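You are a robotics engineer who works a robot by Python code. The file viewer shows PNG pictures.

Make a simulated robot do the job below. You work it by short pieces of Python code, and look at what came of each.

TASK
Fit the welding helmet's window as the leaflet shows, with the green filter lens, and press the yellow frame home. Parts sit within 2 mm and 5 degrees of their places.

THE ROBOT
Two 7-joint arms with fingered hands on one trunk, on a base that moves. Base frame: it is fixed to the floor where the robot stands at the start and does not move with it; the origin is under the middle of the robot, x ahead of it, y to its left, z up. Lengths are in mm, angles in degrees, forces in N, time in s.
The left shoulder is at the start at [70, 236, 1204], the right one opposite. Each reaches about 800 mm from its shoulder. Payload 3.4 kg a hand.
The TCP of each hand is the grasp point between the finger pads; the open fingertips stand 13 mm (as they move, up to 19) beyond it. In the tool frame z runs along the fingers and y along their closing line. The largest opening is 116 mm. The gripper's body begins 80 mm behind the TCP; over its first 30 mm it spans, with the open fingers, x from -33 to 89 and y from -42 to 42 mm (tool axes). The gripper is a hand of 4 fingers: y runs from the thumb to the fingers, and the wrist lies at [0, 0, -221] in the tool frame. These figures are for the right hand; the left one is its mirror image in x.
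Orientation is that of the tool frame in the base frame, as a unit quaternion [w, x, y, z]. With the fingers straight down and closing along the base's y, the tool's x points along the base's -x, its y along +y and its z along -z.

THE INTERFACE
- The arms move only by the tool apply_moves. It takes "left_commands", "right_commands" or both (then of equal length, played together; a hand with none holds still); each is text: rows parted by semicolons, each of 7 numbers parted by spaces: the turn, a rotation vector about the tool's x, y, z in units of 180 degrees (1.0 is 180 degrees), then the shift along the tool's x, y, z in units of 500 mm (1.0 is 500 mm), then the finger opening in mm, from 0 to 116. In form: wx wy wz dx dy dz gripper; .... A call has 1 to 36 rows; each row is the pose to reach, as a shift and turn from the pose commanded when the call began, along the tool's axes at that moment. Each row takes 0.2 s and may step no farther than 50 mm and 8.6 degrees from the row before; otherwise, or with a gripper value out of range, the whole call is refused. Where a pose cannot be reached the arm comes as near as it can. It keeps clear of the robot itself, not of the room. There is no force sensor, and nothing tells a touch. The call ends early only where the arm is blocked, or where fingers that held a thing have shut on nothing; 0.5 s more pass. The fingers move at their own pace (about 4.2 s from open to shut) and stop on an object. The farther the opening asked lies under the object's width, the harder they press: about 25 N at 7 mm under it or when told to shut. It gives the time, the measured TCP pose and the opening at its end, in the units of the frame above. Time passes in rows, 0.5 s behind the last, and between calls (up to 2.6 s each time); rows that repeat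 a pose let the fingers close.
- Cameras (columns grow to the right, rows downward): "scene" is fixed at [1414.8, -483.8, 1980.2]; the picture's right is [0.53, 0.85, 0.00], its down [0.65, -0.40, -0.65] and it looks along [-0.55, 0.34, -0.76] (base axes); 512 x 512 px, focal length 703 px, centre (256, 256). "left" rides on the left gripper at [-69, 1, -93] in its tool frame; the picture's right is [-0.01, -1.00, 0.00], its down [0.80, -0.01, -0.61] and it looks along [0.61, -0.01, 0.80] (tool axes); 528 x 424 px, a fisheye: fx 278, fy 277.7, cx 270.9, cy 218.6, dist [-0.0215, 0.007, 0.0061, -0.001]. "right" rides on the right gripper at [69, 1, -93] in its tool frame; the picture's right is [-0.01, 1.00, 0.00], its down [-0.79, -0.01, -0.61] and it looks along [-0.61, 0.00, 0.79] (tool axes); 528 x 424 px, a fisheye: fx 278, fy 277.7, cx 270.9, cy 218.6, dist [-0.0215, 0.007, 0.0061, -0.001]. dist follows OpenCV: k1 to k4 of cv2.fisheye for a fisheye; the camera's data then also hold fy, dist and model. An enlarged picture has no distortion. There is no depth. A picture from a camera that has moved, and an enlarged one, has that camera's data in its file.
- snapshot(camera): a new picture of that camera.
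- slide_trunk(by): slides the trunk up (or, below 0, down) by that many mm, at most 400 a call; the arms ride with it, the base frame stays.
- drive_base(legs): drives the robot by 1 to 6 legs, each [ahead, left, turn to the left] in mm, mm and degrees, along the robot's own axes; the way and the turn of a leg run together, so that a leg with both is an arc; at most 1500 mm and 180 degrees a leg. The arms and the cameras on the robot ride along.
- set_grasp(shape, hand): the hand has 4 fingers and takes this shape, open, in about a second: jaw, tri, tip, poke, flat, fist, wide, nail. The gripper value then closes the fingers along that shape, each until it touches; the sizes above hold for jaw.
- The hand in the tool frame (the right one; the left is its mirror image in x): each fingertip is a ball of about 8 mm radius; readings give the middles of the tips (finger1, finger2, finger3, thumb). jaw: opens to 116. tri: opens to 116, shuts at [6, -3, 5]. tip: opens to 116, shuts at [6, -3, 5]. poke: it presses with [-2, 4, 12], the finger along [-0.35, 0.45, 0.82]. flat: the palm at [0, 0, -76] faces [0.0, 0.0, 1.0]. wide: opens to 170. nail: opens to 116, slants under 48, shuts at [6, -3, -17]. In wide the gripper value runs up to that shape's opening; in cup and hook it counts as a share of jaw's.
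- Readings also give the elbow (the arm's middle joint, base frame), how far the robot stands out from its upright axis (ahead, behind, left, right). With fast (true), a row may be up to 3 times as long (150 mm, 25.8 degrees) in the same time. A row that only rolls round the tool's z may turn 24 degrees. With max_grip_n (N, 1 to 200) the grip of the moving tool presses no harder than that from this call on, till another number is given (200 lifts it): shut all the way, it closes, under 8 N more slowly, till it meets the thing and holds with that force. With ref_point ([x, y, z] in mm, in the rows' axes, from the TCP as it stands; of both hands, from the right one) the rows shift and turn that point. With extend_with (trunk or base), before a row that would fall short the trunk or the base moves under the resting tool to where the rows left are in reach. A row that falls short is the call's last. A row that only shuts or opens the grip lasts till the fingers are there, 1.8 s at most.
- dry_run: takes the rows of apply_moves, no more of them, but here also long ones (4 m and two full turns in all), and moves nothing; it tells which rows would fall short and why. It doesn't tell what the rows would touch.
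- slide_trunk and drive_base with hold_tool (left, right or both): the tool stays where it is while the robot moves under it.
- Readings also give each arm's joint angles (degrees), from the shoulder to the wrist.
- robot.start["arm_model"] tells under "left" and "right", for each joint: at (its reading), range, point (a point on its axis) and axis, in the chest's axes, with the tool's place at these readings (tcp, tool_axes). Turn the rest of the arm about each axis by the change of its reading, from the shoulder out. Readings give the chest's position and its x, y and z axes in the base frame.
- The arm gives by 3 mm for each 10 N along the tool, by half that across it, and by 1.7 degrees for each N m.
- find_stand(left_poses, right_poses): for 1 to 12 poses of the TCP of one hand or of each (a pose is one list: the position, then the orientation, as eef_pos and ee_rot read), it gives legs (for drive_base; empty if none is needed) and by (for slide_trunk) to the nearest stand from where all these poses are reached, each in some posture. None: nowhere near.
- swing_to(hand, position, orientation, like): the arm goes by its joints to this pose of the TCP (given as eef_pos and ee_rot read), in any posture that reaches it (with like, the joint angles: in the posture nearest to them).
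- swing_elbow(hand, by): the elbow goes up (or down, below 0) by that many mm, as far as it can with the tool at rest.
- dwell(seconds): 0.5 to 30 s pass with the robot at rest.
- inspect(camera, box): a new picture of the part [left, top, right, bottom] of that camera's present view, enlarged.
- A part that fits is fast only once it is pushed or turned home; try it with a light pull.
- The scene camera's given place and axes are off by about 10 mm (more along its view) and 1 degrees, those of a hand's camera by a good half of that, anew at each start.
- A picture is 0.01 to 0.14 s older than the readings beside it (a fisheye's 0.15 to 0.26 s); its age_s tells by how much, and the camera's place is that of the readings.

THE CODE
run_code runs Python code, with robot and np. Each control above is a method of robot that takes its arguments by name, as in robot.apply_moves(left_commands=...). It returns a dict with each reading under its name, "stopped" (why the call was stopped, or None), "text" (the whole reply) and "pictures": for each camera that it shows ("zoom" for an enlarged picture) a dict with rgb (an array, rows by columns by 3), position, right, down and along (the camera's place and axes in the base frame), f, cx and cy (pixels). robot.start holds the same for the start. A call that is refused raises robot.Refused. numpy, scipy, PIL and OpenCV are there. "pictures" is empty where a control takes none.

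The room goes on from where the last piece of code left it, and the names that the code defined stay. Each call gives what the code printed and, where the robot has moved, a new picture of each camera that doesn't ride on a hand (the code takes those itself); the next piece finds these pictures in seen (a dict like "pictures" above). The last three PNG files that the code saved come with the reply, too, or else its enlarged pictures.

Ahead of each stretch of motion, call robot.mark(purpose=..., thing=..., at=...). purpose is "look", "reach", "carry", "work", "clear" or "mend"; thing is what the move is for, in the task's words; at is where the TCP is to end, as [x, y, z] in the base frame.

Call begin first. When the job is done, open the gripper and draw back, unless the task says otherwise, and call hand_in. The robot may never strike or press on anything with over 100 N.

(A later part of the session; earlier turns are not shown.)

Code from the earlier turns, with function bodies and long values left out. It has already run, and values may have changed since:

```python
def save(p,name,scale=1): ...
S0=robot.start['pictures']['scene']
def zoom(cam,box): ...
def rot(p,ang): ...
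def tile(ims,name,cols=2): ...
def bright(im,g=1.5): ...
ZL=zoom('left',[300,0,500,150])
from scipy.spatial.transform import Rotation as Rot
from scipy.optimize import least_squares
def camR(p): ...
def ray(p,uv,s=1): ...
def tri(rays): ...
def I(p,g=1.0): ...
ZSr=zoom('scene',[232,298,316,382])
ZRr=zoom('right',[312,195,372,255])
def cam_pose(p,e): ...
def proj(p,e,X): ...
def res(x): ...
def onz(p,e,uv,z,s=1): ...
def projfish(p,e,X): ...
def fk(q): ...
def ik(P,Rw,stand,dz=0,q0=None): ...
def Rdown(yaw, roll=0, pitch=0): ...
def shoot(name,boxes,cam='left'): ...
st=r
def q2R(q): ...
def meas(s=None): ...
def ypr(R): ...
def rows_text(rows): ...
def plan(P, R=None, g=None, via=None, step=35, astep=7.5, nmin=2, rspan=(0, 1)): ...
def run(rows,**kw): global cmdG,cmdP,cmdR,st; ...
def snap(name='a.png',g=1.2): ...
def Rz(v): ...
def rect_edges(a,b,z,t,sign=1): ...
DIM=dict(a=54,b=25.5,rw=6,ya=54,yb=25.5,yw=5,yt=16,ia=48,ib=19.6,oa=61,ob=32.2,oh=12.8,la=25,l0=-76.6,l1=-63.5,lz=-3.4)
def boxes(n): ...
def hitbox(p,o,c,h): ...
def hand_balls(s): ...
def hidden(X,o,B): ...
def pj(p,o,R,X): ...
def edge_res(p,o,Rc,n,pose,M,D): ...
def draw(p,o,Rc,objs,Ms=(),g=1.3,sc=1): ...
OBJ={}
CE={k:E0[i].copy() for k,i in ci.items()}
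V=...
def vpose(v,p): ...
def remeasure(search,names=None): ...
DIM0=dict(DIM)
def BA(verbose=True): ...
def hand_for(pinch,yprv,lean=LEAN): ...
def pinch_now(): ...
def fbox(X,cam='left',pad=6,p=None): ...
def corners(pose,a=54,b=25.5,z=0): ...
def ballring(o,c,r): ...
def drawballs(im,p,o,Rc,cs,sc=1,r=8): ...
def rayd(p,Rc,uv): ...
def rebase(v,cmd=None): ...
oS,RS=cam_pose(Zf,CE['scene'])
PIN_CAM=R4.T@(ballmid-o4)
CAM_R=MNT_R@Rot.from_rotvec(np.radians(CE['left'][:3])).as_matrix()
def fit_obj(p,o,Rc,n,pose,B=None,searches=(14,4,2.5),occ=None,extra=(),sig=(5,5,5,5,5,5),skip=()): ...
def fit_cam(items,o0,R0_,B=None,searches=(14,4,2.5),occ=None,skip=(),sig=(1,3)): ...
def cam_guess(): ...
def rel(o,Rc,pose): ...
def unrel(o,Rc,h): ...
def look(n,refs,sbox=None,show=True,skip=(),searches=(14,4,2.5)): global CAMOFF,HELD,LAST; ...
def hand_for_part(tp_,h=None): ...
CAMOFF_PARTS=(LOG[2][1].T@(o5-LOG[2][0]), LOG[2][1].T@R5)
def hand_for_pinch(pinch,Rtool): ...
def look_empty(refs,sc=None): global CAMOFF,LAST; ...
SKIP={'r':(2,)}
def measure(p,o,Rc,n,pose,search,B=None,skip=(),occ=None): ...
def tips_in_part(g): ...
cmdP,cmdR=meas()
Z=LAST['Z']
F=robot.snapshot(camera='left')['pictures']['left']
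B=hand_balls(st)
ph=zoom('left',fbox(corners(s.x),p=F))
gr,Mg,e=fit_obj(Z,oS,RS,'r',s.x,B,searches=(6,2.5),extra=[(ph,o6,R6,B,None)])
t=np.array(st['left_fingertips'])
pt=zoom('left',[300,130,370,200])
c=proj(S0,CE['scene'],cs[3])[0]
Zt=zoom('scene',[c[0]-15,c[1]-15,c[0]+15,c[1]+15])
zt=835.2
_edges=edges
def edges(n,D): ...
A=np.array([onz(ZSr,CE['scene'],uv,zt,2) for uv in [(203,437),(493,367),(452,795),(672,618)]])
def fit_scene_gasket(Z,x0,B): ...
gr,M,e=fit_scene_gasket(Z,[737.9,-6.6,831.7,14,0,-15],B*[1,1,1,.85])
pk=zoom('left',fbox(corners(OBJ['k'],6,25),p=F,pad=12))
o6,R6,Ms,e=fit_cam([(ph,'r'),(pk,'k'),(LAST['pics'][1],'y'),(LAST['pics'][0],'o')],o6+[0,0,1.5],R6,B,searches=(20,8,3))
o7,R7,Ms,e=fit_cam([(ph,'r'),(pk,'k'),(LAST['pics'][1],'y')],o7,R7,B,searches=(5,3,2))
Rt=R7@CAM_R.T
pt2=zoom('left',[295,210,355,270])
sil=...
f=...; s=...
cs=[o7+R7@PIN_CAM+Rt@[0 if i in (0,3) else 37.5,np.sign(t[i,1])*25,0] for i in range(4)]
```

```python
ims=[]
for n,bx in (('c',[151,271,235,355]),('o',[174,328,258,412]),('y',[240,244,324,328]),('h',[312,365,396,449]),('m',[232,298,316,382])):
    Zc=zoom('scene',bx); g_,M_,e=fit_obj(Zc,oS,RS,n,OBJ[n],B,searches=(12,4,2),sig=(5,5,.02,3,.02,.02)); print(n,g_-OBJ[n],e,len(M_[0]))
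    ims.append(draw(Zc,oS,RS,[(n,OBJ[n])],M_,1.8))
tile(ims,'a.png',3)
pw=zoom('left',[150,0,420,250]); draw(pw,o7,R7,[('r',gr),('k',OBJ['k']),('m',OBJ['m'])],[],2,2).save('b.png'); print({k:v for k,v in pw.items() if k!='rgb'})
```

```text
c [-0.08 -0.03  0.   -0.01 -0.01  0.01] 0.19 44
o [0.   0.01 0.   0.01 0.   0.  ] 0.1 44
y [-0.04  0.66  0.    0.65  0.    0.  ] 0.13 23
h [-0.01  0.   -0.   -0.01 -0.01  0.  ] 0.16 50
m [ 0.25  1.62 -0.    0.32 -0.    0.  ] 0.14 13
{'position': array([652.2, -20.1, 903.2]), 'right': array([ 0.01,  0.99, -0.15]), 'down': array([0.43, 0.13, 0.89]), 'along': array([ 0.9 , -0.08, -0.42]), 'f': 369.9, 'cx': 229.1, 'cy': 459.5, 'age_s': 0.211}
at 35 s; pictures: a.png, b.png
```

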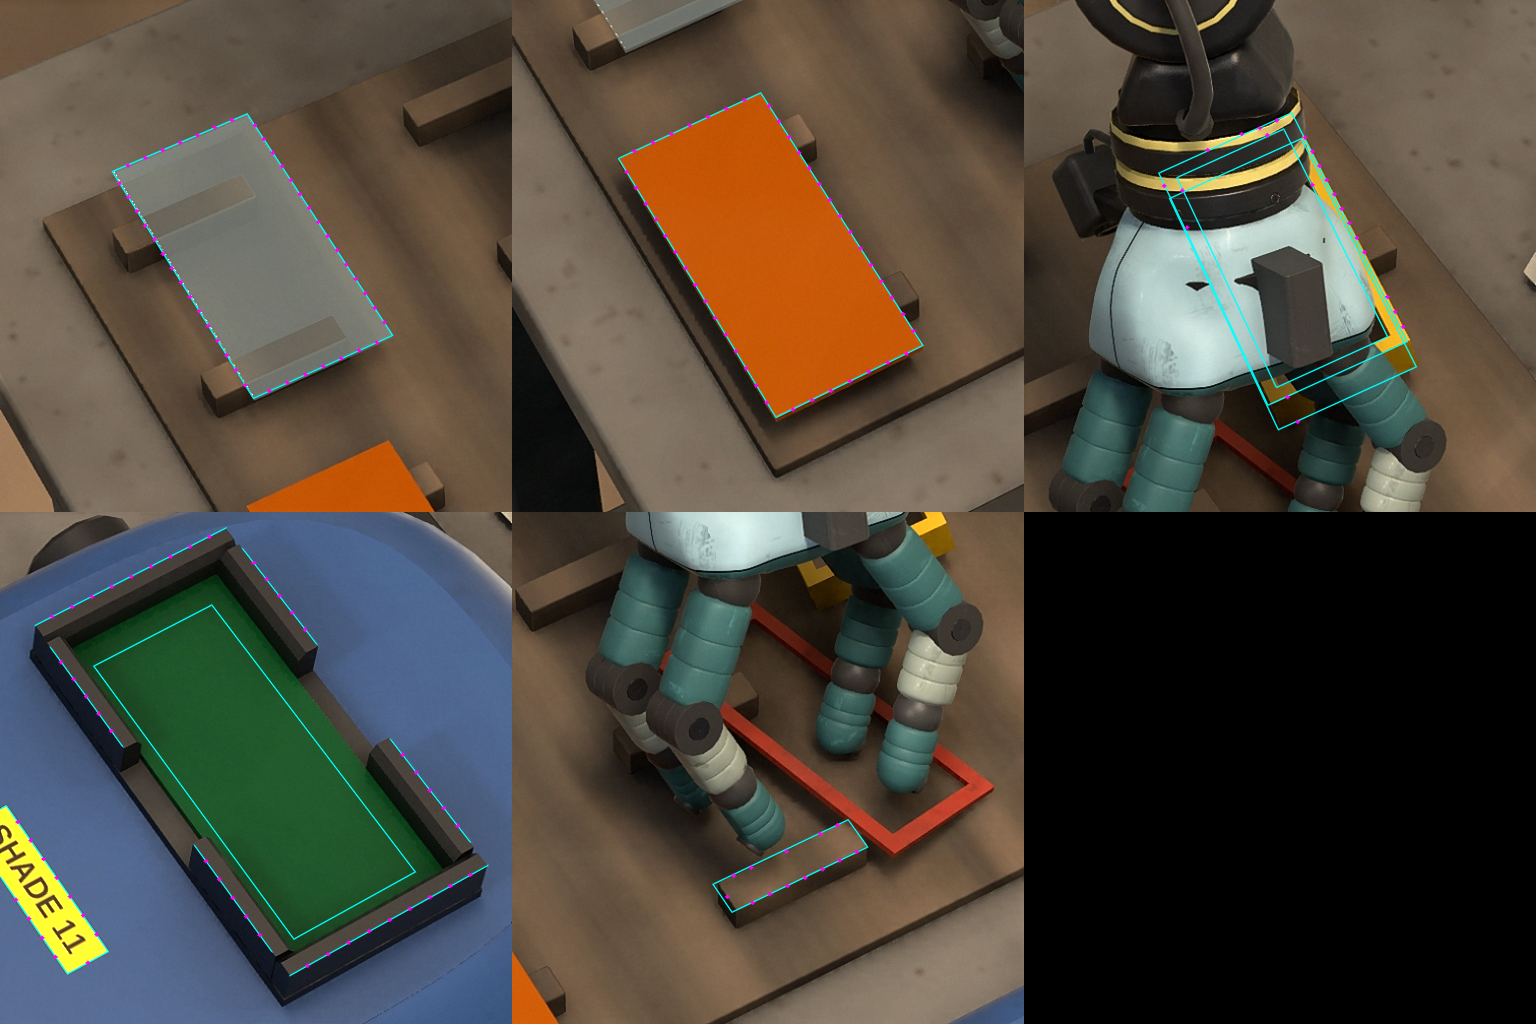

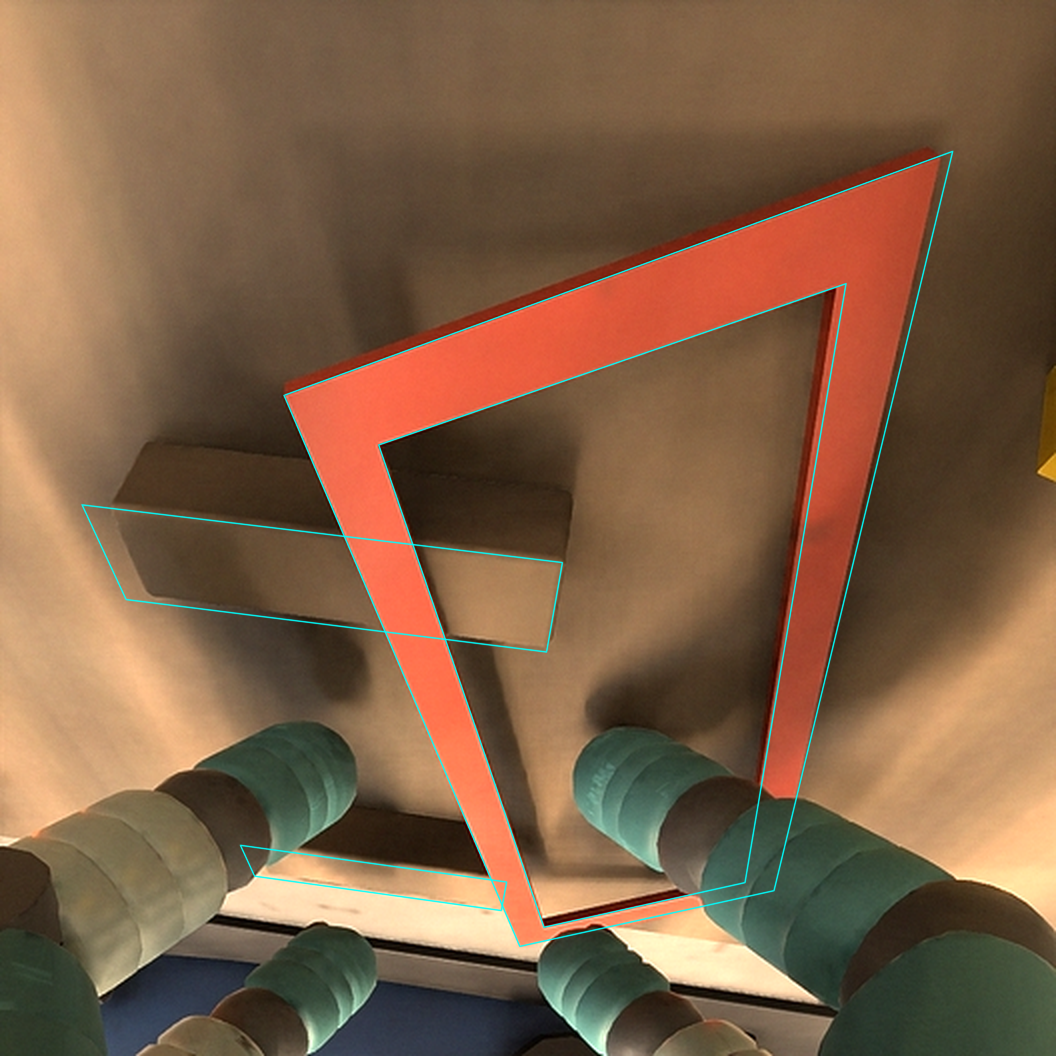

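```python
DIM['kb']=24; OBJ['k'][1]=-43.0; OBJ['m'][1]=-45.3; OBJ['k'][2]=OBJ['m'][2]=835.1
def cam_from_pts(p,X,uv,o0,R0_):
    def f(x): return np.r_[(pj(p,o0+R0_@x[3:],R0_@Rot.from_rotvec(np.radians(x[:3])).as_matrix(),X)-np.array(uv)).ravel(),x[:3]*0.5]
    s=least_squares(f,np.zeros(6)); print(s.x,s.fun); return o0+R0_@s.x[3:],R0_@Rot.from_rotvec(np.radians(s.x[:3])).as_matrix()
o7,R7=cam_from_pts(pw,np.r_[corners(gr)[[0,1,2]],corners(gr,48,19.5)[[0,1,2]]],np.array([(285,394),(940,156),(521,945),(379,446),(836,288),(543,927)])/2,o7,R7)
print(o7+R7@PIN_CAM,ypr(R7@CAM_R.T))
o7,R7,Ms,e=fit_cam([(ph,'r'),(pk,'k'),(LAST['pics'][1],'y')],o7,R7,B,searches=(3,3,2)); print(o7+R7@PIN_CAM,ypr(R7@CAM_R.T),e,[len(M) for M in Ms])
Rt=R7@CAM_R.T
for i,(p_,sh,ss) in sil.items():
    f=lambda x: np.r_[np.linalg.norm(np.cross(x[:3]-o7,rayd(p_,R7,sh)),axis=1)-8,np.linalg.norm(np.cross(x[:3]-oS,rayd(Zt,RS,ss)),axis=1)-8]
    s=least_squares(f,cs[i]); print(i,s.x,Rt.T@(s.x-(o7+R7@PIN_CAM)),s.fun)
cs=[o7+R7@PIN_CAM+Rt@[0 if i in (0,3) else 37.5,np.sign(t[i,1])*24,0] for i in range(4)]; print(np.array(cs))
tile([drawballs(draw(ph,o7,R7,[('r',gr),('k',OBJ['k']),('m',OBJ['m'])],Ms[:1]),ph,o7,R7,cs),draw(LAST['pics'][0],o7,R7,[('o',OBJ['o'])]),drawballs(I(Zt,2.4),Zt,oS,RS,cs),draw(LAST['pics'][1],o7,R7,[('y',OBJ['y'])],Ms[2:])],'a.png')
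```

```text
[ 0.41 -0.36 -0.32  0.79  1.35 -1.15] [ 0.19  0.79 -0.11  0.66 -0.48  0.3  -0.54 -0.82  0.43 -0.78  0.45 -0.24  0.2  -0.18 -0.16]
[743.92 -29.31 835.61] [  2.96 -27.18  -9.25]
[744.24 -29.33 835.09] [  2.8  -27.15  -8.92] 0.16 [54, 3, 12]
3 [743.76  -4.31 833.7 ] [  0.03 -24.96  -2.33] [ 0.61  0.86  0.76  0.41 -0.    0.49 -1.21 -1.14 -0.69 -0.31  0.26]
[[743.7  -53.1  838.4 ]
 [777.03 -51.47 855.51]
 [778.11  -3.94 848.89]
 [744.78  -5.57 831.78]]
at 35 s; pictures: a.png
```

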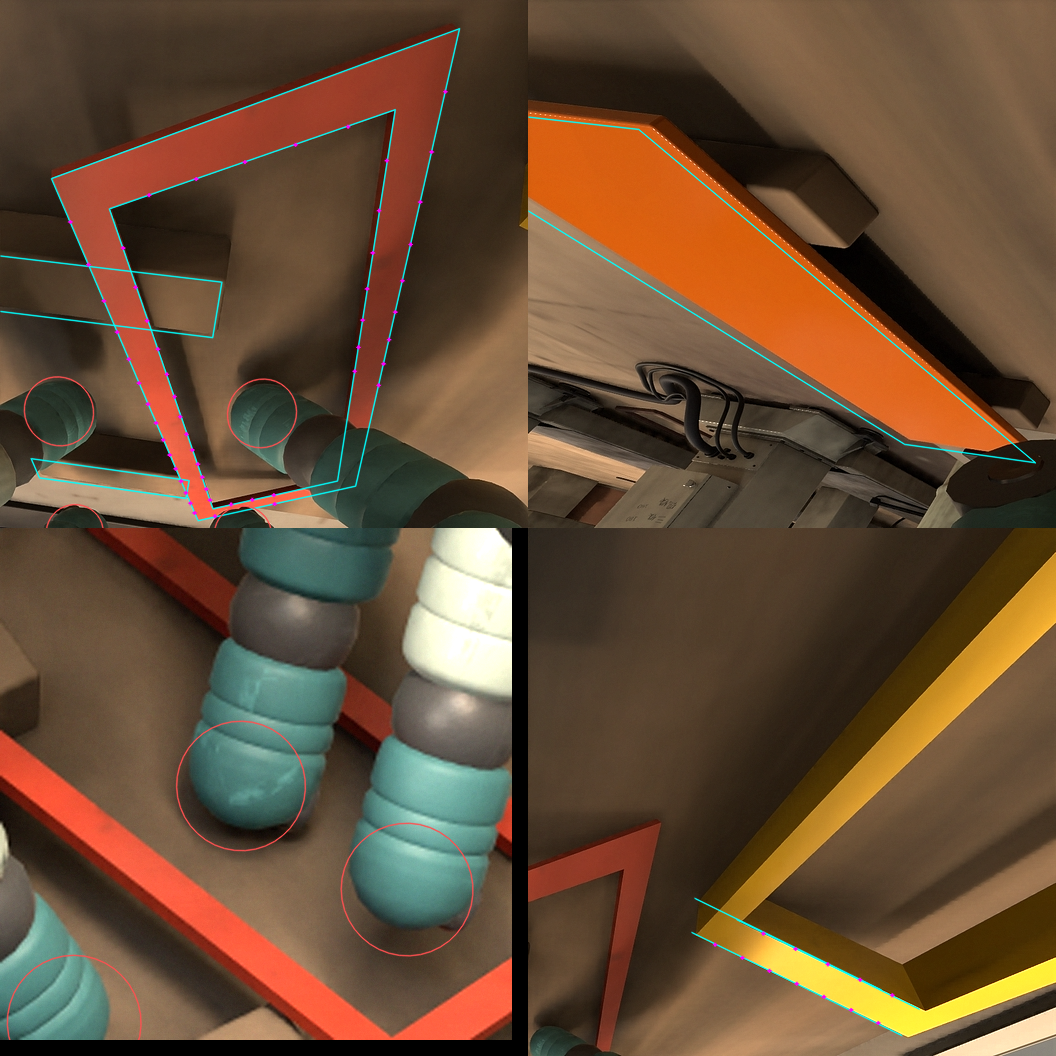

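```python
po,py=LAST['pics']
sets=[(po,np.r_[corners(OBJ['o'])[[1]],corners(OBJ['o'],z=-3)[[1]]],[(124,128),(133,116)]),
      (py,np.r_[corners(OBJ['y'])[[2]],corners(OBJ['y'],z=-16)[[2]],corners(OBJ['y'],49,20.5)[[2]]],[(168,407),(172,372),(215,394)]),
      (pw,corners(OBJ['k'],6,24),np.array([(114,503),(567,557),(150,596),(551,648)])/2)]
def f(x): return np.concatenate([(pj(p,o7+R7@x[3:6],R7@Rot.from_rotvec(np.radians(x[:3])).as_matrix(),X)-np.array(uv)).ravel() for p,X,uv in sets]+[x[:3]*.5])
s=least_squares(f,np.zeros(6)); print(s.x,s.fun); o8,R8=o7+R7@s.x[3:],R7@Rot.from_rotvec(np.radians(s.x[:3])).as_matrix()
print(o8+R8@PIN_CAM,ypr(R8@CAM_R.T))
SKIP.pop('o')
o8,R8,Ms,e=fit_cam([(po,'o'),(py,'y'),(pk,'k'),(pw,'m')],o8,R8,B,searches=(5,3,2)); print(o8+R8@PIN_CAM,ypr(R8@CAM_R.T),e,[len(M) for M in Ms])
def f(x): return np.r_[(pj(pw,o8,R8,np.r_[corners(x)[[0,1,2]],corners(x,48,19.5)[[0,1,2]]])-np.array([(285,394),(940,156),(521,945),(379,446),(836,288),(543,927)])/2).ravel(),edge_res(Z,oS,RS,'r',x,M,DIM)*.5]
s=least_squares(f,gr,loss='soft_l1'); print(s.x,s.fun[:12])
gr2,Mg,e=fit_obj(Z,oS,RS,'r',s.x,B,searches=(3,2),extra=[(ph,o8,R8,B,None)]); print(gr2,e); print(corners(gr2,z=-2))
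Rt=R8@CAM_R.T
for i,(p_,sh,ss) in sil.items():
    f=lambda x: np.r_[np.linalg.norm(np.cross(x[:3]-o8,rayd(p_,R8,sh)),axis=1)-8,np.linalg.norm(np.cross(x[:3]-oS,rayd(Zt,RS,ss)),axis=1)-8]
    s=least_squares(f,cs[i]); print(i,s.x,Rt.T@(s.x-(o8+R8@PIN_CAM)),s.fun)
cs=[o8+R8@PIN_CAM+Rt@[0 if i in (0,3) else 37.5,np.sign(t[i,1])*24,0] for i in range(4)]; print(np.array(cs))
tile([drawballs(draw(pw,o8,R8,[('r',gr2),('k',OBJ['k']),('m',OBJ['m'])],Ms[3:]),pw,o8,R8,cs),draw(po,o8,R8,[('o',OBJ['o'])],Ms[:1]),drawballs(draw(Z,oS,RS,[('r',gr2)],Mg[:1],2),Z,oS,RS,cs),draw(py,o8,R8,[('y',OBJ['y'])],Ms[1:2])],'a.png')
```

```text
[-1.93 -0.6  -0.34  0.18 -2.32 -1.26] [-2.69 -0.91  2.7  -0.06  0.22 -0.65  1.11 -2.73 -1.83  0.47 -0.85  1.2  -0.12  2.11  1.8   0.46  0.22  0.04 -0.97 -0.3  -0.17]
[744.29 -30.19 836.73] [  3.06 -29.08  -9.71]
[744.74 -29.73 835.23] [  3.36 -27.25  -9.74] 0.35 [20, 28, 10, 9]
[738.1   -6.34 832.17  14.38  -0.14 -15.08] [-0.61  0.85  3.4   0.19 -0.08  1.76 -0.9  -0.42  2.88 -0.44  0.91  1.32]
[737.66  -6.39 832.29  14.13   0.36 -15.35] 0.24
[[691.46 -43.92 837.45]
 [679.37   3.75 823.95]
 [796.19 -17.55 836.77]
 [784.1   30.12 823.26]]
3 [743.8   -4.63 833.89] [ -0.14 -24.99  -2.83] [ 0.73  0.99  0.88  0.51  0.05  0.58 -1.44 -1.37 -0.84 -0.35  0.34]
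[[744.27 -53.45 838.84]
 [777.55 -51.5  856.01]
 [778.49  -4.05 848.8 ]
 [745.21  -6.   831.62]]
at 35 s; pictures: a.png
```

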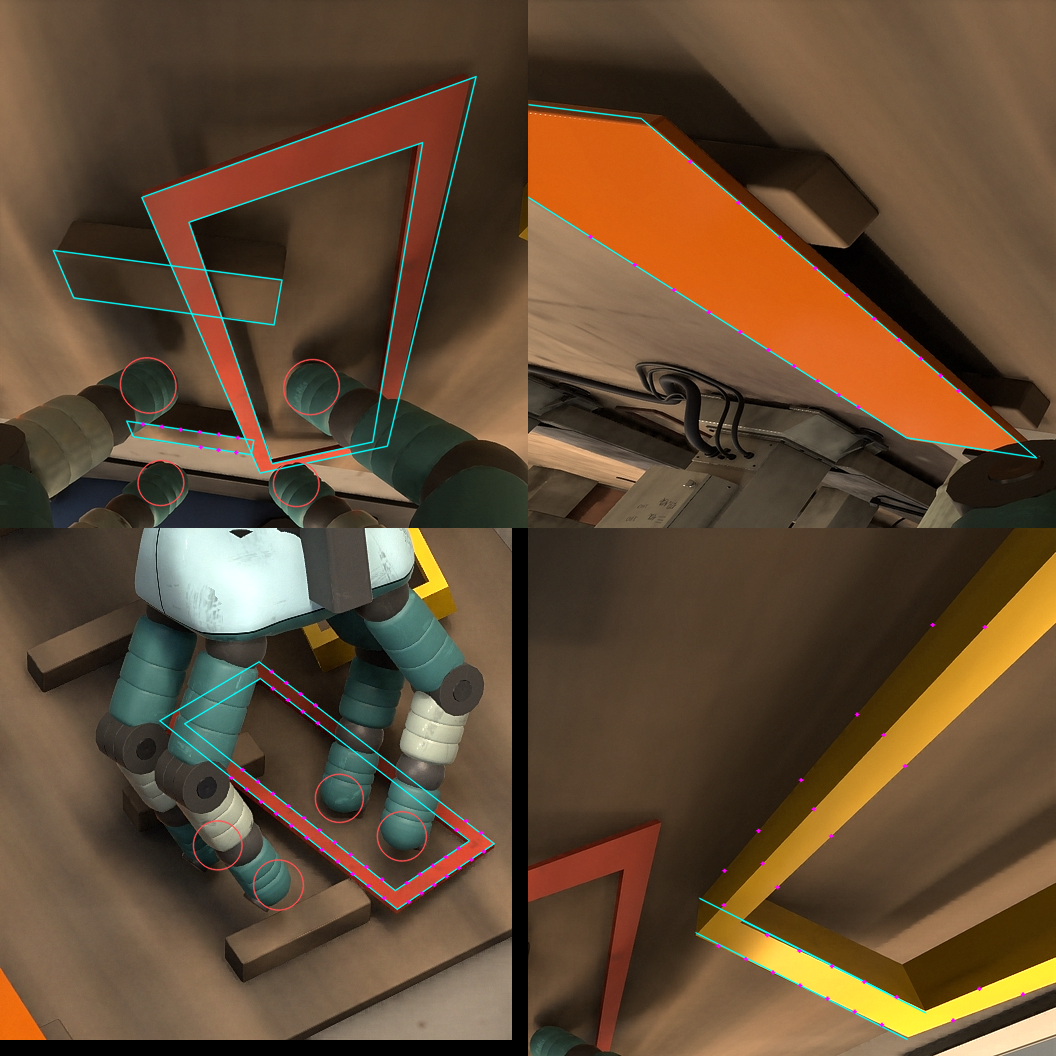

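```python
OBJ['r']=gr; Rr=Rz(gr[3:]); CAMOFF=CAMOFF_PARTS
PG=gr[:3]+Rr@[1.0,-22.5,-1]; RG=Rr@Rz([0,0,2])@Rdown(0,0,-23)
P,R=hand_for_pinch(PG+[0,0,2.0],RG); print(PG,P,ypr(R))
robot.mark(purpose='mend',thing='red gasket',at=[float(v) for v in P])
rows=plan(P,R,15,via=[(cmdP+P)/2+[0,0,7]],nmin=7); rows+=[rows[-1]]*2
dr=robot.dry_run(left_commands=rows_text(rows)); print(dr['text'])
if 'every row is in reach' in dr['text']:
    r=run(rows); o2,R2=look_empty('r'); tips_in_part(gr)
```

```text
[744.02 -27.15 836.77] [758.42 -19.4  853.02] [ 19.4  -22.31 -14.39]
every row is in reach
left fingertips at the last pose, as now bent (base frame): [[752.0, -52.0, 848.0], [785.0, -39.0, 863.0], [771.0, 16.0, 850.0], [739.0, 4.0, 835.0]]
t 36.7 stopped None | cmd [758.42 -19.4  853.02] [ 19.4  -22.31 -14.39] | meas [760.1 -18.  853. ] [ 19.31 -22.28 -14.62] gap 15.2
 tips [[-18.9, 15.3, 4.5], [18.5, 15.1, 4.8], [19.9, -16.4, 3.7], [-19.2, -16.0, 4.9]] q [74.8, 86.0, -100.7, 94.0, -66.2, 50.3, 55.2] chest [739.8, -613.7, 1203.2]
pinch [742.61  -9.61 853.08] [ 35.5  -14.9  -52.81] guess [744.02 -27.15 838.77] 0.87 [16]
[[745.43 -18.96 864.86]
 [774.89   2.21 874.35]
 [769.09  21.46 850.09]
 [739.66   0.17 840.76]]
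tip 0 [745.43 -18.96 864.86] [  4.37 -22.48  28.09]
tip 3 [739.66   0.17 840.76] [ 3.44  3.07 10.03]
at 37 s; pictures: scene, a.png, b.png, c.png
```

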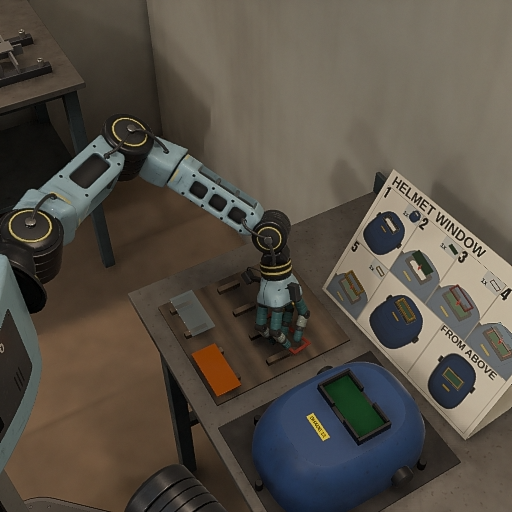

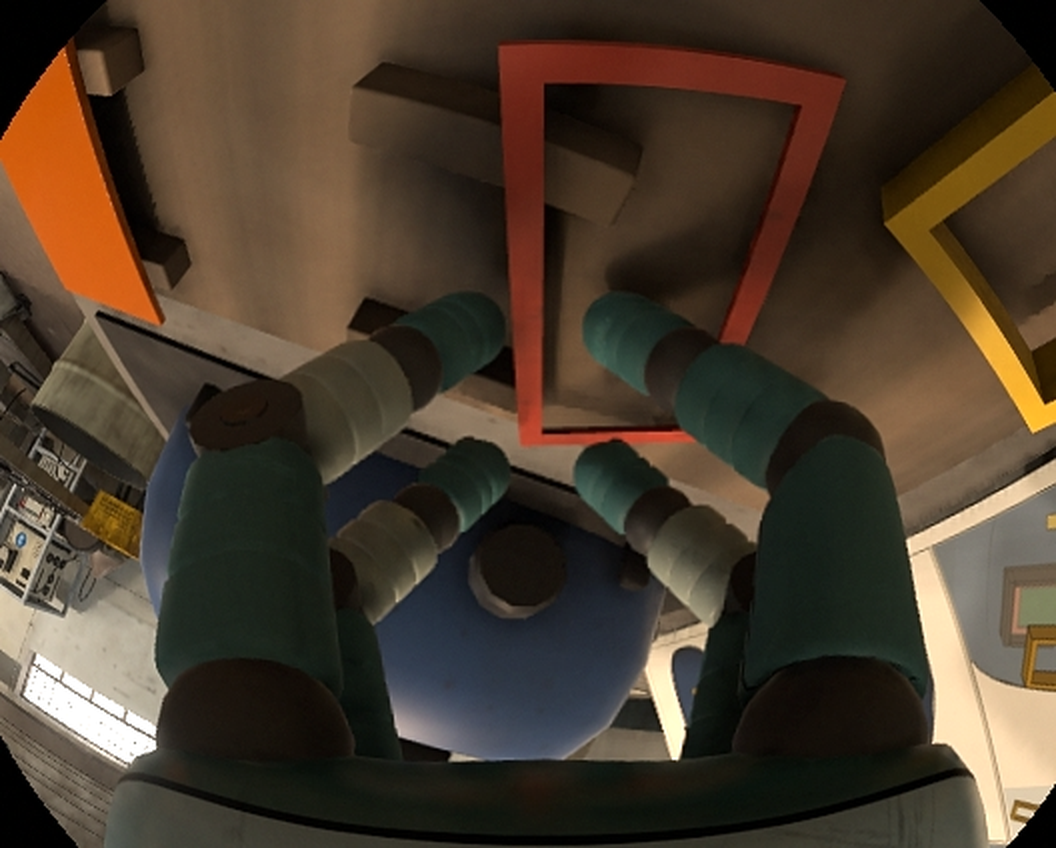

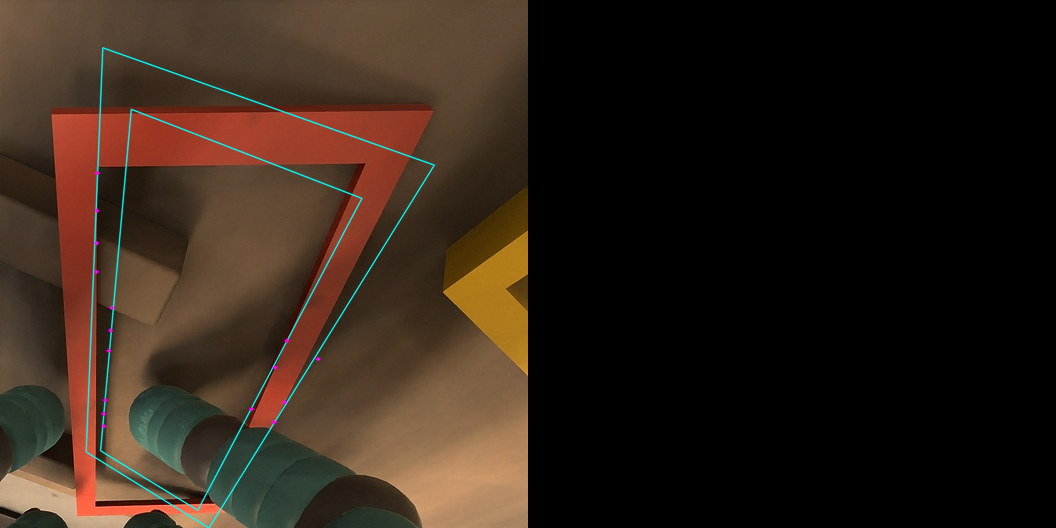

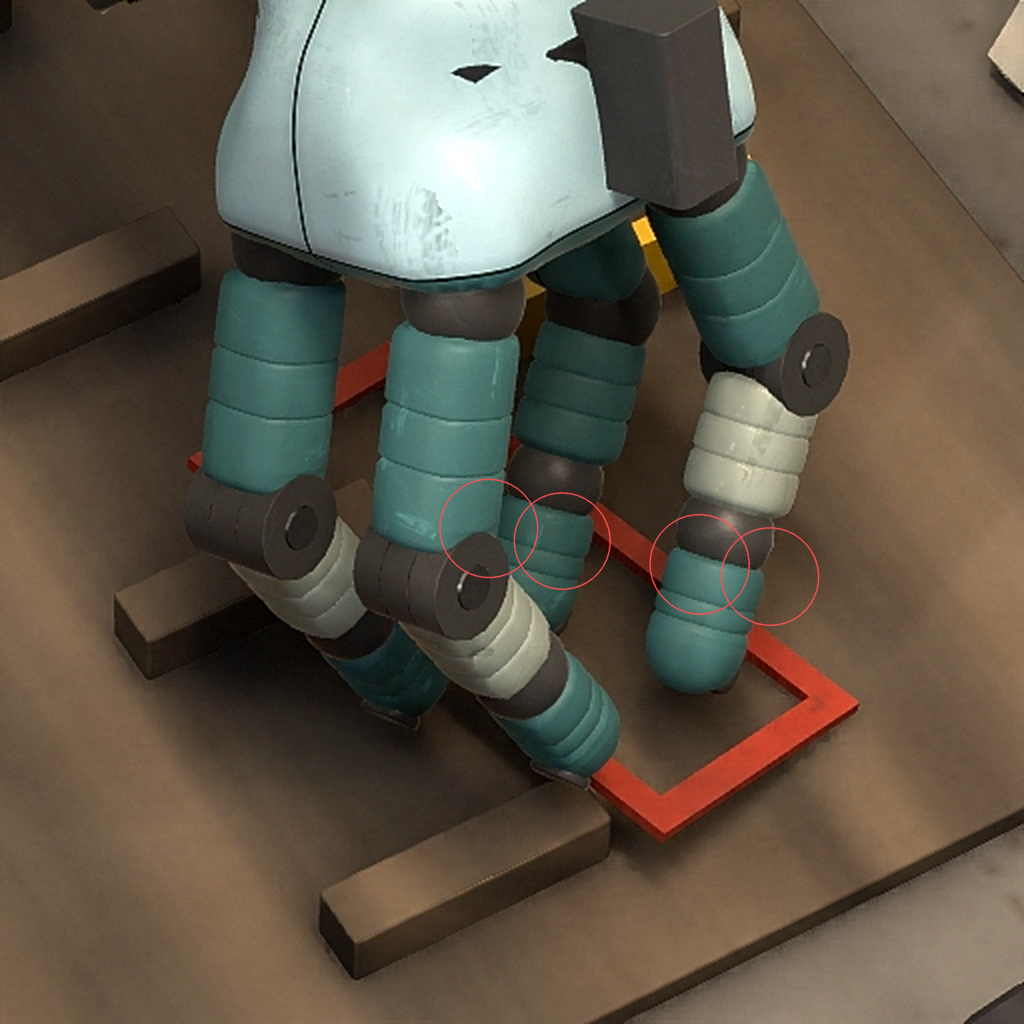

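```python
CAMOFF=CAMOFF_PARTS; o,Rc=cam_guess(); ph=LAST['pics'][0]; Z=LAST['Z']; B=LAST['B']
o9,R9=cam_from_pts(ph,np.r_[corners(gr)[[0,1,2]],corners(gr,48,19.5)[[0,1,2]]],[(52,115),(433,111),(78,516),(98,167),(366,163),(96,507)],o,Rc)
CAMOFF=(cmdR.T@(o9-cmdP), cmdR.T@R9)
F=robot.snapshot(camera='left')['pictures']['left']
po=zoom('left',[5,20,95,165]); py=zoom('left',[435,40,528,220]); pk=zoom('left',[168,25,328,120])
for it in ([(ph,'r')],[(po,'o'),(py,'y'),(pk,'k')],[(ph,'r'),(po,'o'),(py,'y'),(pk,'k')]):
    o2,R2,Ms,e=fit_cam(it,o9,R9,B,searches=(6,3,2)); print(o2+R2@PIN_CAM,ypr(R2@CAM_R.T),e,[len(M) for M in Ms])
CAMOFF=(cmdR.T@(o2-cmdP), cmdR.T@R2); LAST.update(o=o2,R=R2); tips_in_part(gr)
t=np.array(st['left_fingertips']); Rt=R2@CAM_R.T; cs=[o2+R2@PIN_CAM+Rt@[0 if i in(0,3) else 37.5,t[i,1],0] for i in range(4)]
pa=zoom('left',[205,135,340,270]); c=proj(S0,CE['scene'],np.mean(cs,0))[0]; Zt=zoom('scene',[c[0]-21,c[1]-21,c[0]+21,c[1]+21])
drawballs(draw(pa,o2,R2,[('r',gr)],[],2,2),pa,o2,R2,cs,2).save('a.png'); drawballs(draw(Zt,oS,RS,[('r',gr)],[],2.3,2),Zt,oS,RS,cs,2).save('b.png')
tile([draw(p,o2,R2,[(n,OBJ[n])],[M]) for (p,n),M in zip(it,Ms)],'c.png')
```

```text
[ 0.18 -0.56  0.18  4.38  2.28  2.04] [ 0.47  0.21  0.15 -0.23 -0.    0.26 -0.49 -0.19 -0.12  0.22 -0.14 -0.27  0.09 -0.28  0.09]
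[746.01 -22.97 838.27] [ 19.15 -22.5  -14.38] 0.14 [58]
[746.21 -23.72 838.49] [ 19.39 -22.4  -14.53] 0.37 [33, 34, 6]
[746.02 -22.93 838.4 ] [ 19.23 -22.39 -14.76] 0.24 [58, 35, 19, 2]
tip 0 [749.49 -37.39 842.01] [  3.8  -34.74   1.11]
tip 3 [742.39  -7.81 834.63] [ 4.13 -3.45  1.92]
at 37 s; pictures: a.png, b.png, c.png
```

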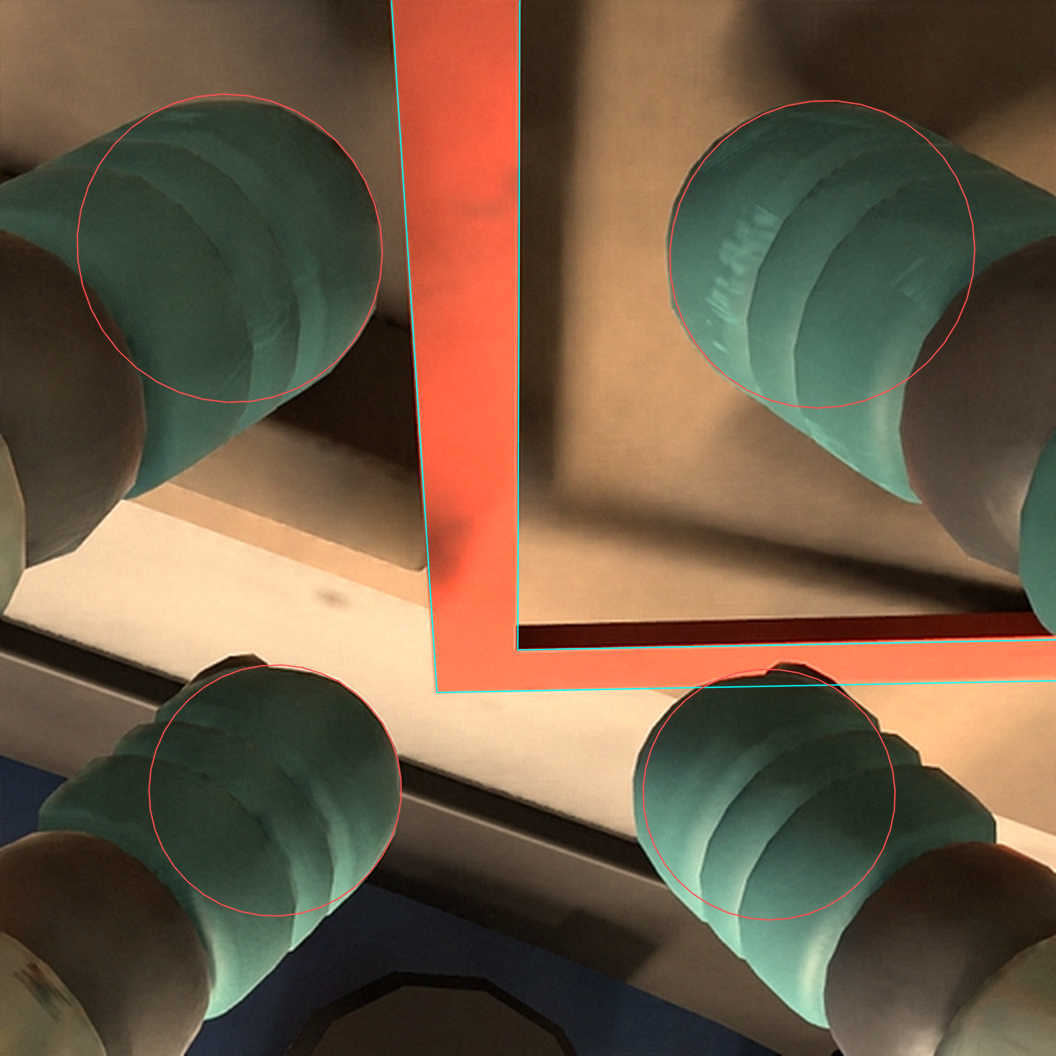

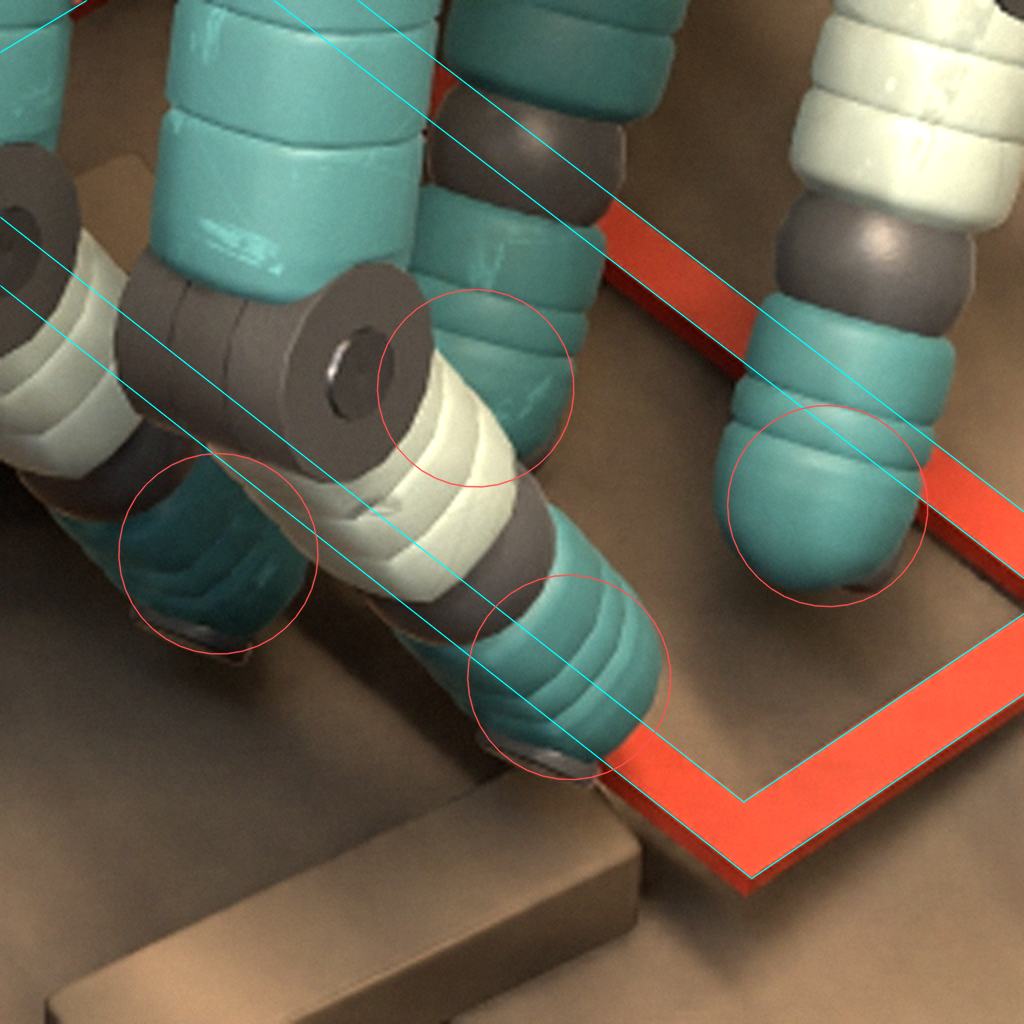

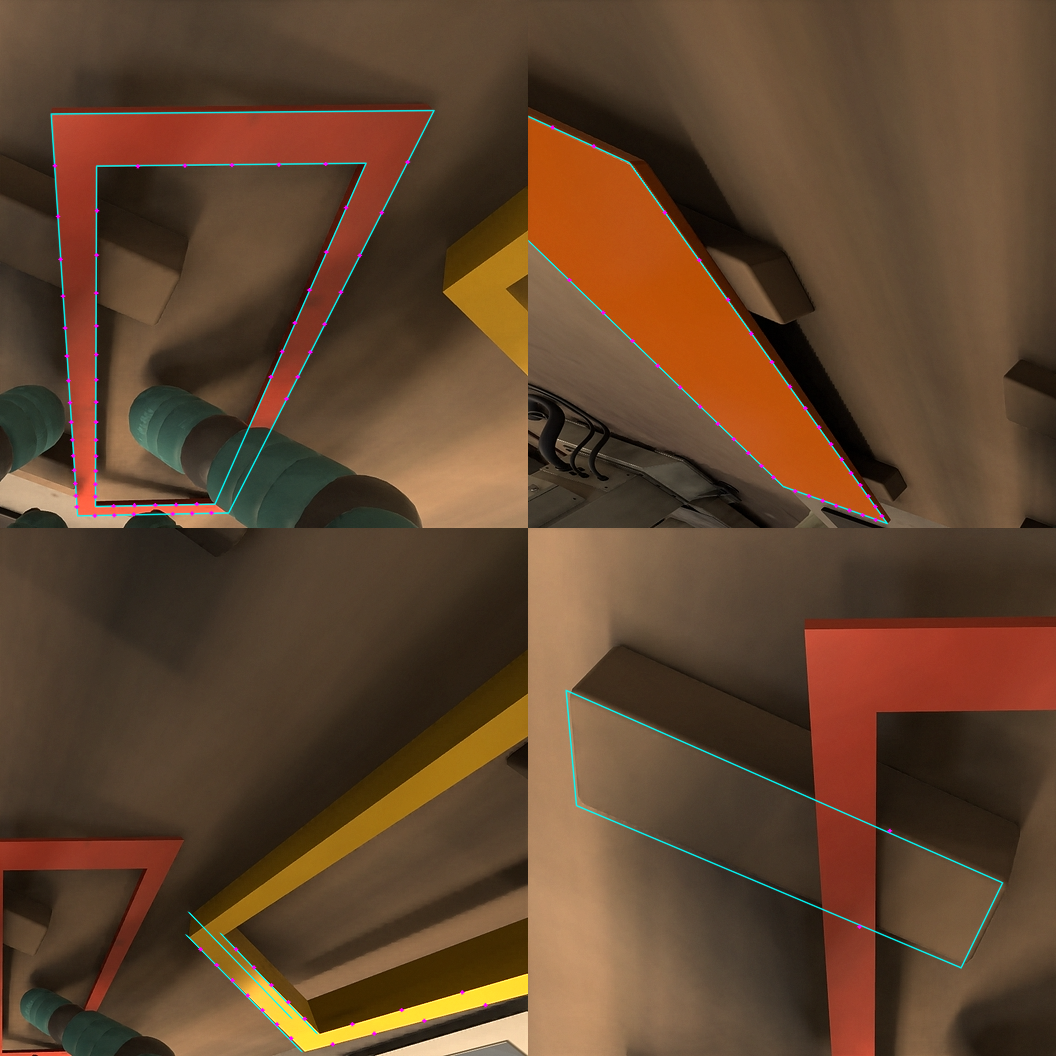

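```python
PIN_CAM=PIN_CAM*(1-1.5/111.4)
o2,R2,Ms,e=fit_cam([(ph,'r')],o9,R9,B,searches=(3,2)); CAMOFF=(cmdR.T@(o2-cmdP), cmdR.T@R2); LAST.update(o=o2,R=R2); tips_in_part(gr)
PG=gr[:3]+Rr@[2.0,-22.5,-0.9]; dv=PG-(o2+R2@PIN_CAM); print(dv)
rows=plan(cmdP+dv,cmdR,12,nmin=3); rows+=[rows[-1]]*2
r=run(rows); o2,R2=look_empty('r'); tips_in_part(gr)
```

```text
tip 0 [748.38 -37.5  842.73] [  2.7  -34.77   1.85]
tip 3 [741.24  -7.88 835.56] [ 3.   -3.49  2.87]
[ 0.1  -3.86 -2.35]
t 37.8 stopped None | cmd [758.52 -23.26 850.67] [ 19.4  -22.31 -14.39] | meas [759.7 -21.6 850.7] [ 19.17 -22.19 -14.58] gap 11.5
 tips [[-19.8, 13.7, 5.3], [18.6, 13.9, 4.3], [18.9, -13.2, 4.3], [-19.0, -14.5, 4.3]] q [74.5, 86.3, -100.8, 95.0, -66.7, 49.7, 55.7] chest [739.8, -613.7, 1203.2]
pinch [745.13 -28.41 836.29] [ 18.72 -21.37 -13.94] guess [744.99 -26.88 836.87] 0.15 [47]
[[748.26 -41.39 839.36]
 [781.38 -30.37 853.08]
 [775.19  -4.7  847.  ]
 [741.82 -14.68 833.04]]
tip 0 [748.26 -41.39 839.36] [  1.64 -37.51  -2.37]
tip 3 [741.82 -14.68 833.04] [ 1.91 -9.33 -1.32]
at 38 s; pictures: scene, a.png, b.png, c.png
```

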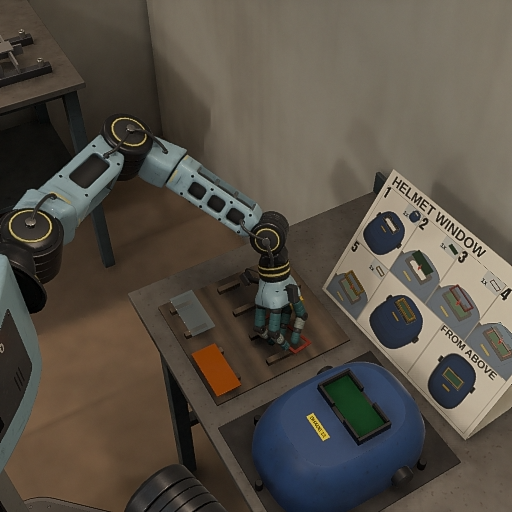

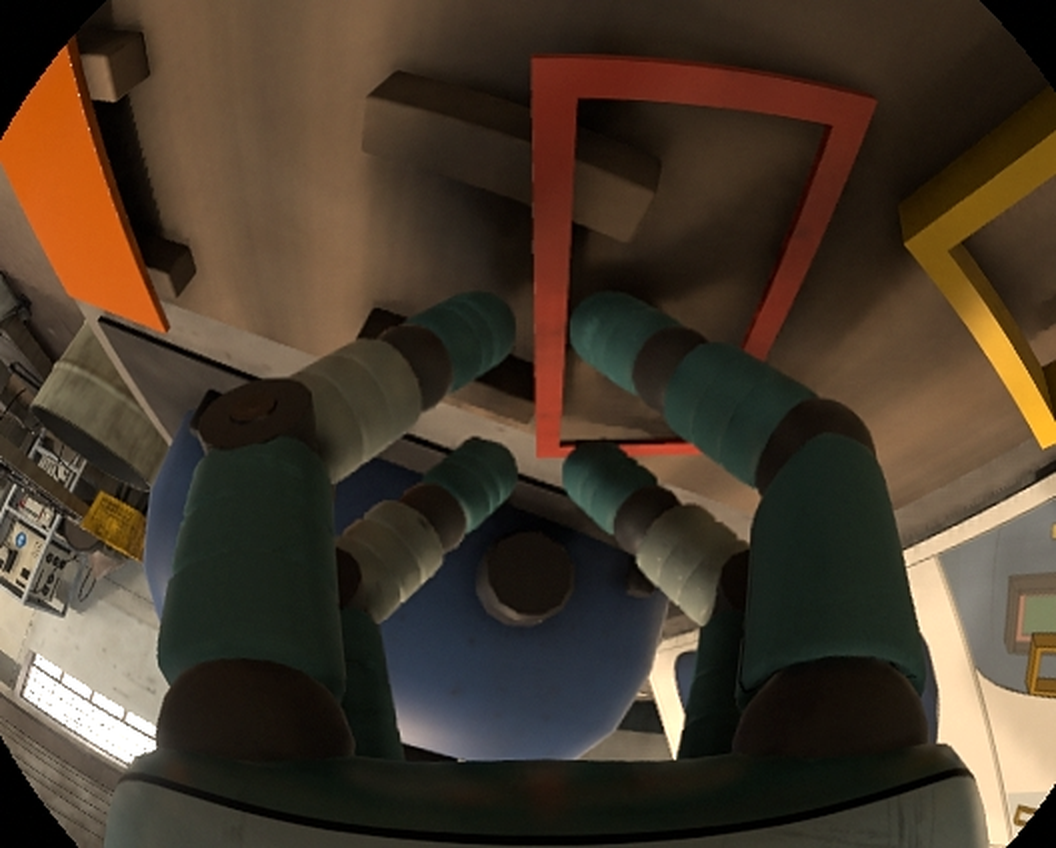

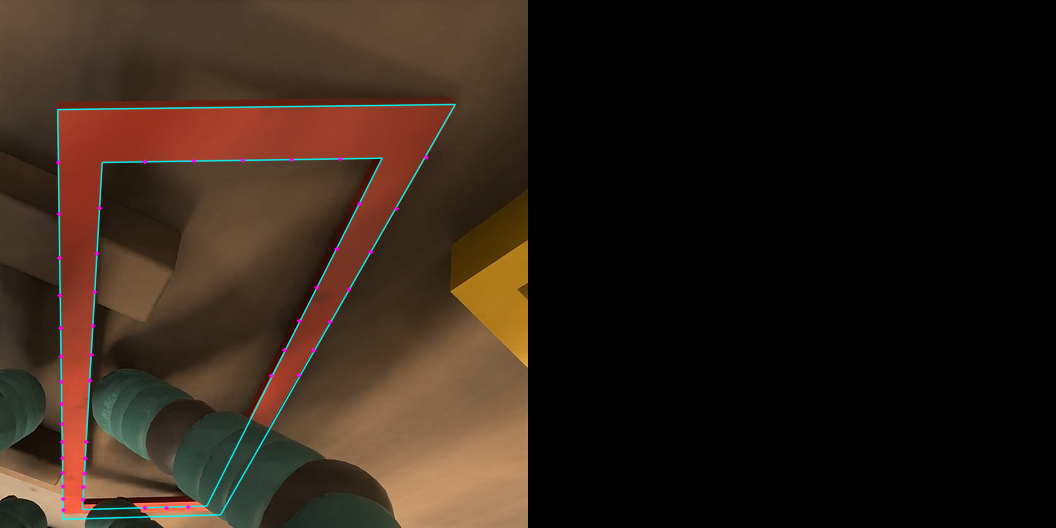

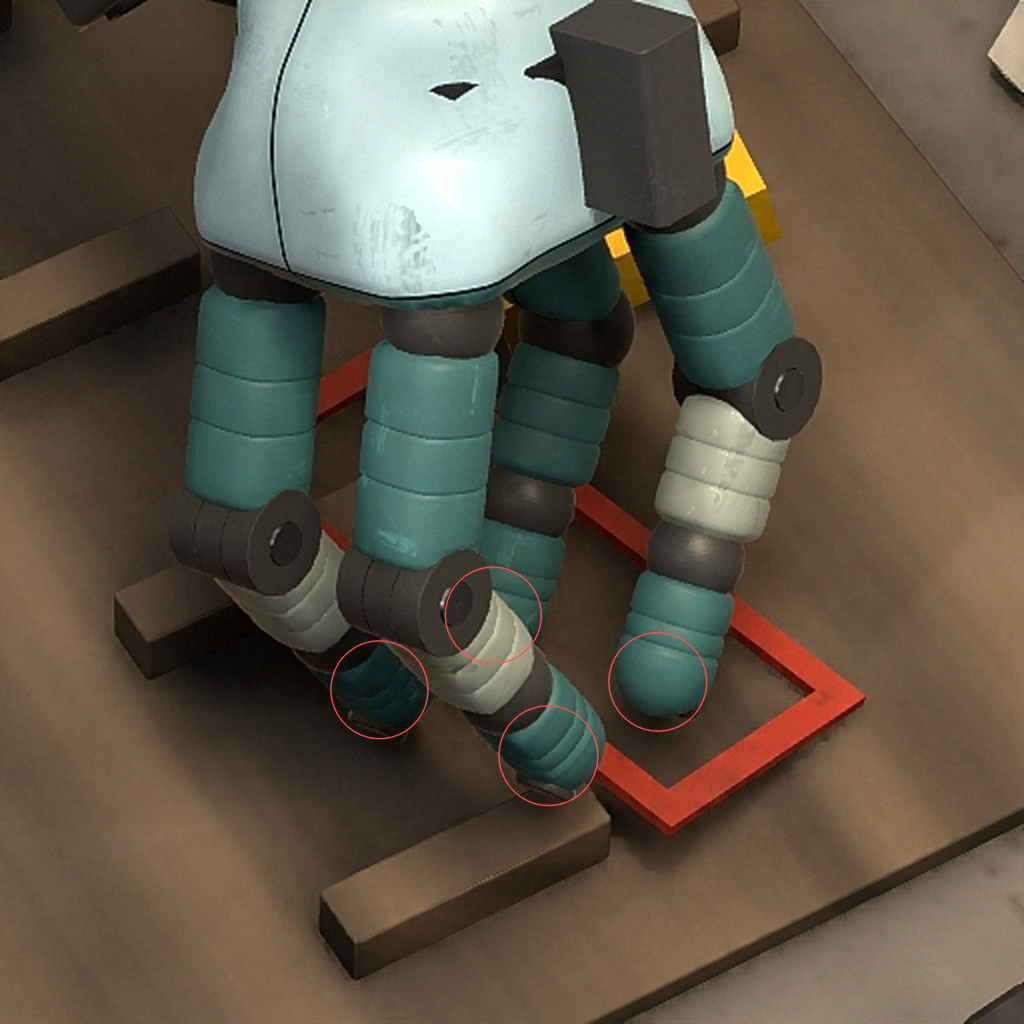

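```python
Z=LAST['Z']; B=LAST['B']; ph=LAST['pics'][0]
gr,M,e=fit_scene_gasket(Z,gr+[0,1.2,0,0,0,0],B*[1,1,1,.9]); print(gr,e,len(M),corners(gr,48,19.5,-2)[:,2]); OBJ['r']=gr
Rc=Rz([19.15,-22.4,-14.45])@np.diag([1.,-1,-1])@CAM_R; o=PG-Rc@PIN_CAM
pf=zoom('left',[255,190,355,250])
o2,R2,Ms,e=fit_cam([(ph,'r'),(pf,'r')],o,Rc,B*[1,1,1,.85],searches=(7,3,2),sig=(.2,3)); print(o2+R2@PIN_CAM,ypr(R2@CAM_R.T),e,[len(M) for M in Ms])
CAMOFF=(cmdR.T@(o2-cmdP), cmdR.T@R2); LAST.update(o=o2,R=R2); tips_in_part(gr)
t=np.array(st['left_fingertips']); Rt=R2@CAM_R.T; cs=[o2+R2@PIN_CAM+Rt@[0 if i in(0,3) else 37.5,t[i,1],0] for i in range(4)]
c=proj(S0,CE['scene'],np.mean(cs,0))[0]; Zt=zoom('scene',[c[0]-21,c[1]-21,c[0]+21,c[1]+21])
tile([draw(ph,o2,R2,[('r',gr)],Ms[:1]),drawballs(draw(pf,o2,R2,[('r',gr)],Ms[1:]),pf,o2,R2,cs),drawballs(draw(Zt,oS,RS,[('r',gr)],[],2.3),Zt,oS,RS,cs),draw(Z,oS,RS,[('r',gr)],[M],2)],'a.png')
```

```text
[737.24  -4.49 831.85  14.18  -0.02 -15.05] 0.1687151246546734 22 [834.97 824.84 835.01 824.88]
[744.74 -26.61 837.14] [ 19.16 -22.47 -14.37] 0.21 [53, 20]
tip 0 [747.86 -39.58 840.28] [  1.71 -37.55  -1.37]
tip 3 [741.42 -12.89 833.82] [ 2.   -9.37 -0.49]
at 38 s; pictures: a.png
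```

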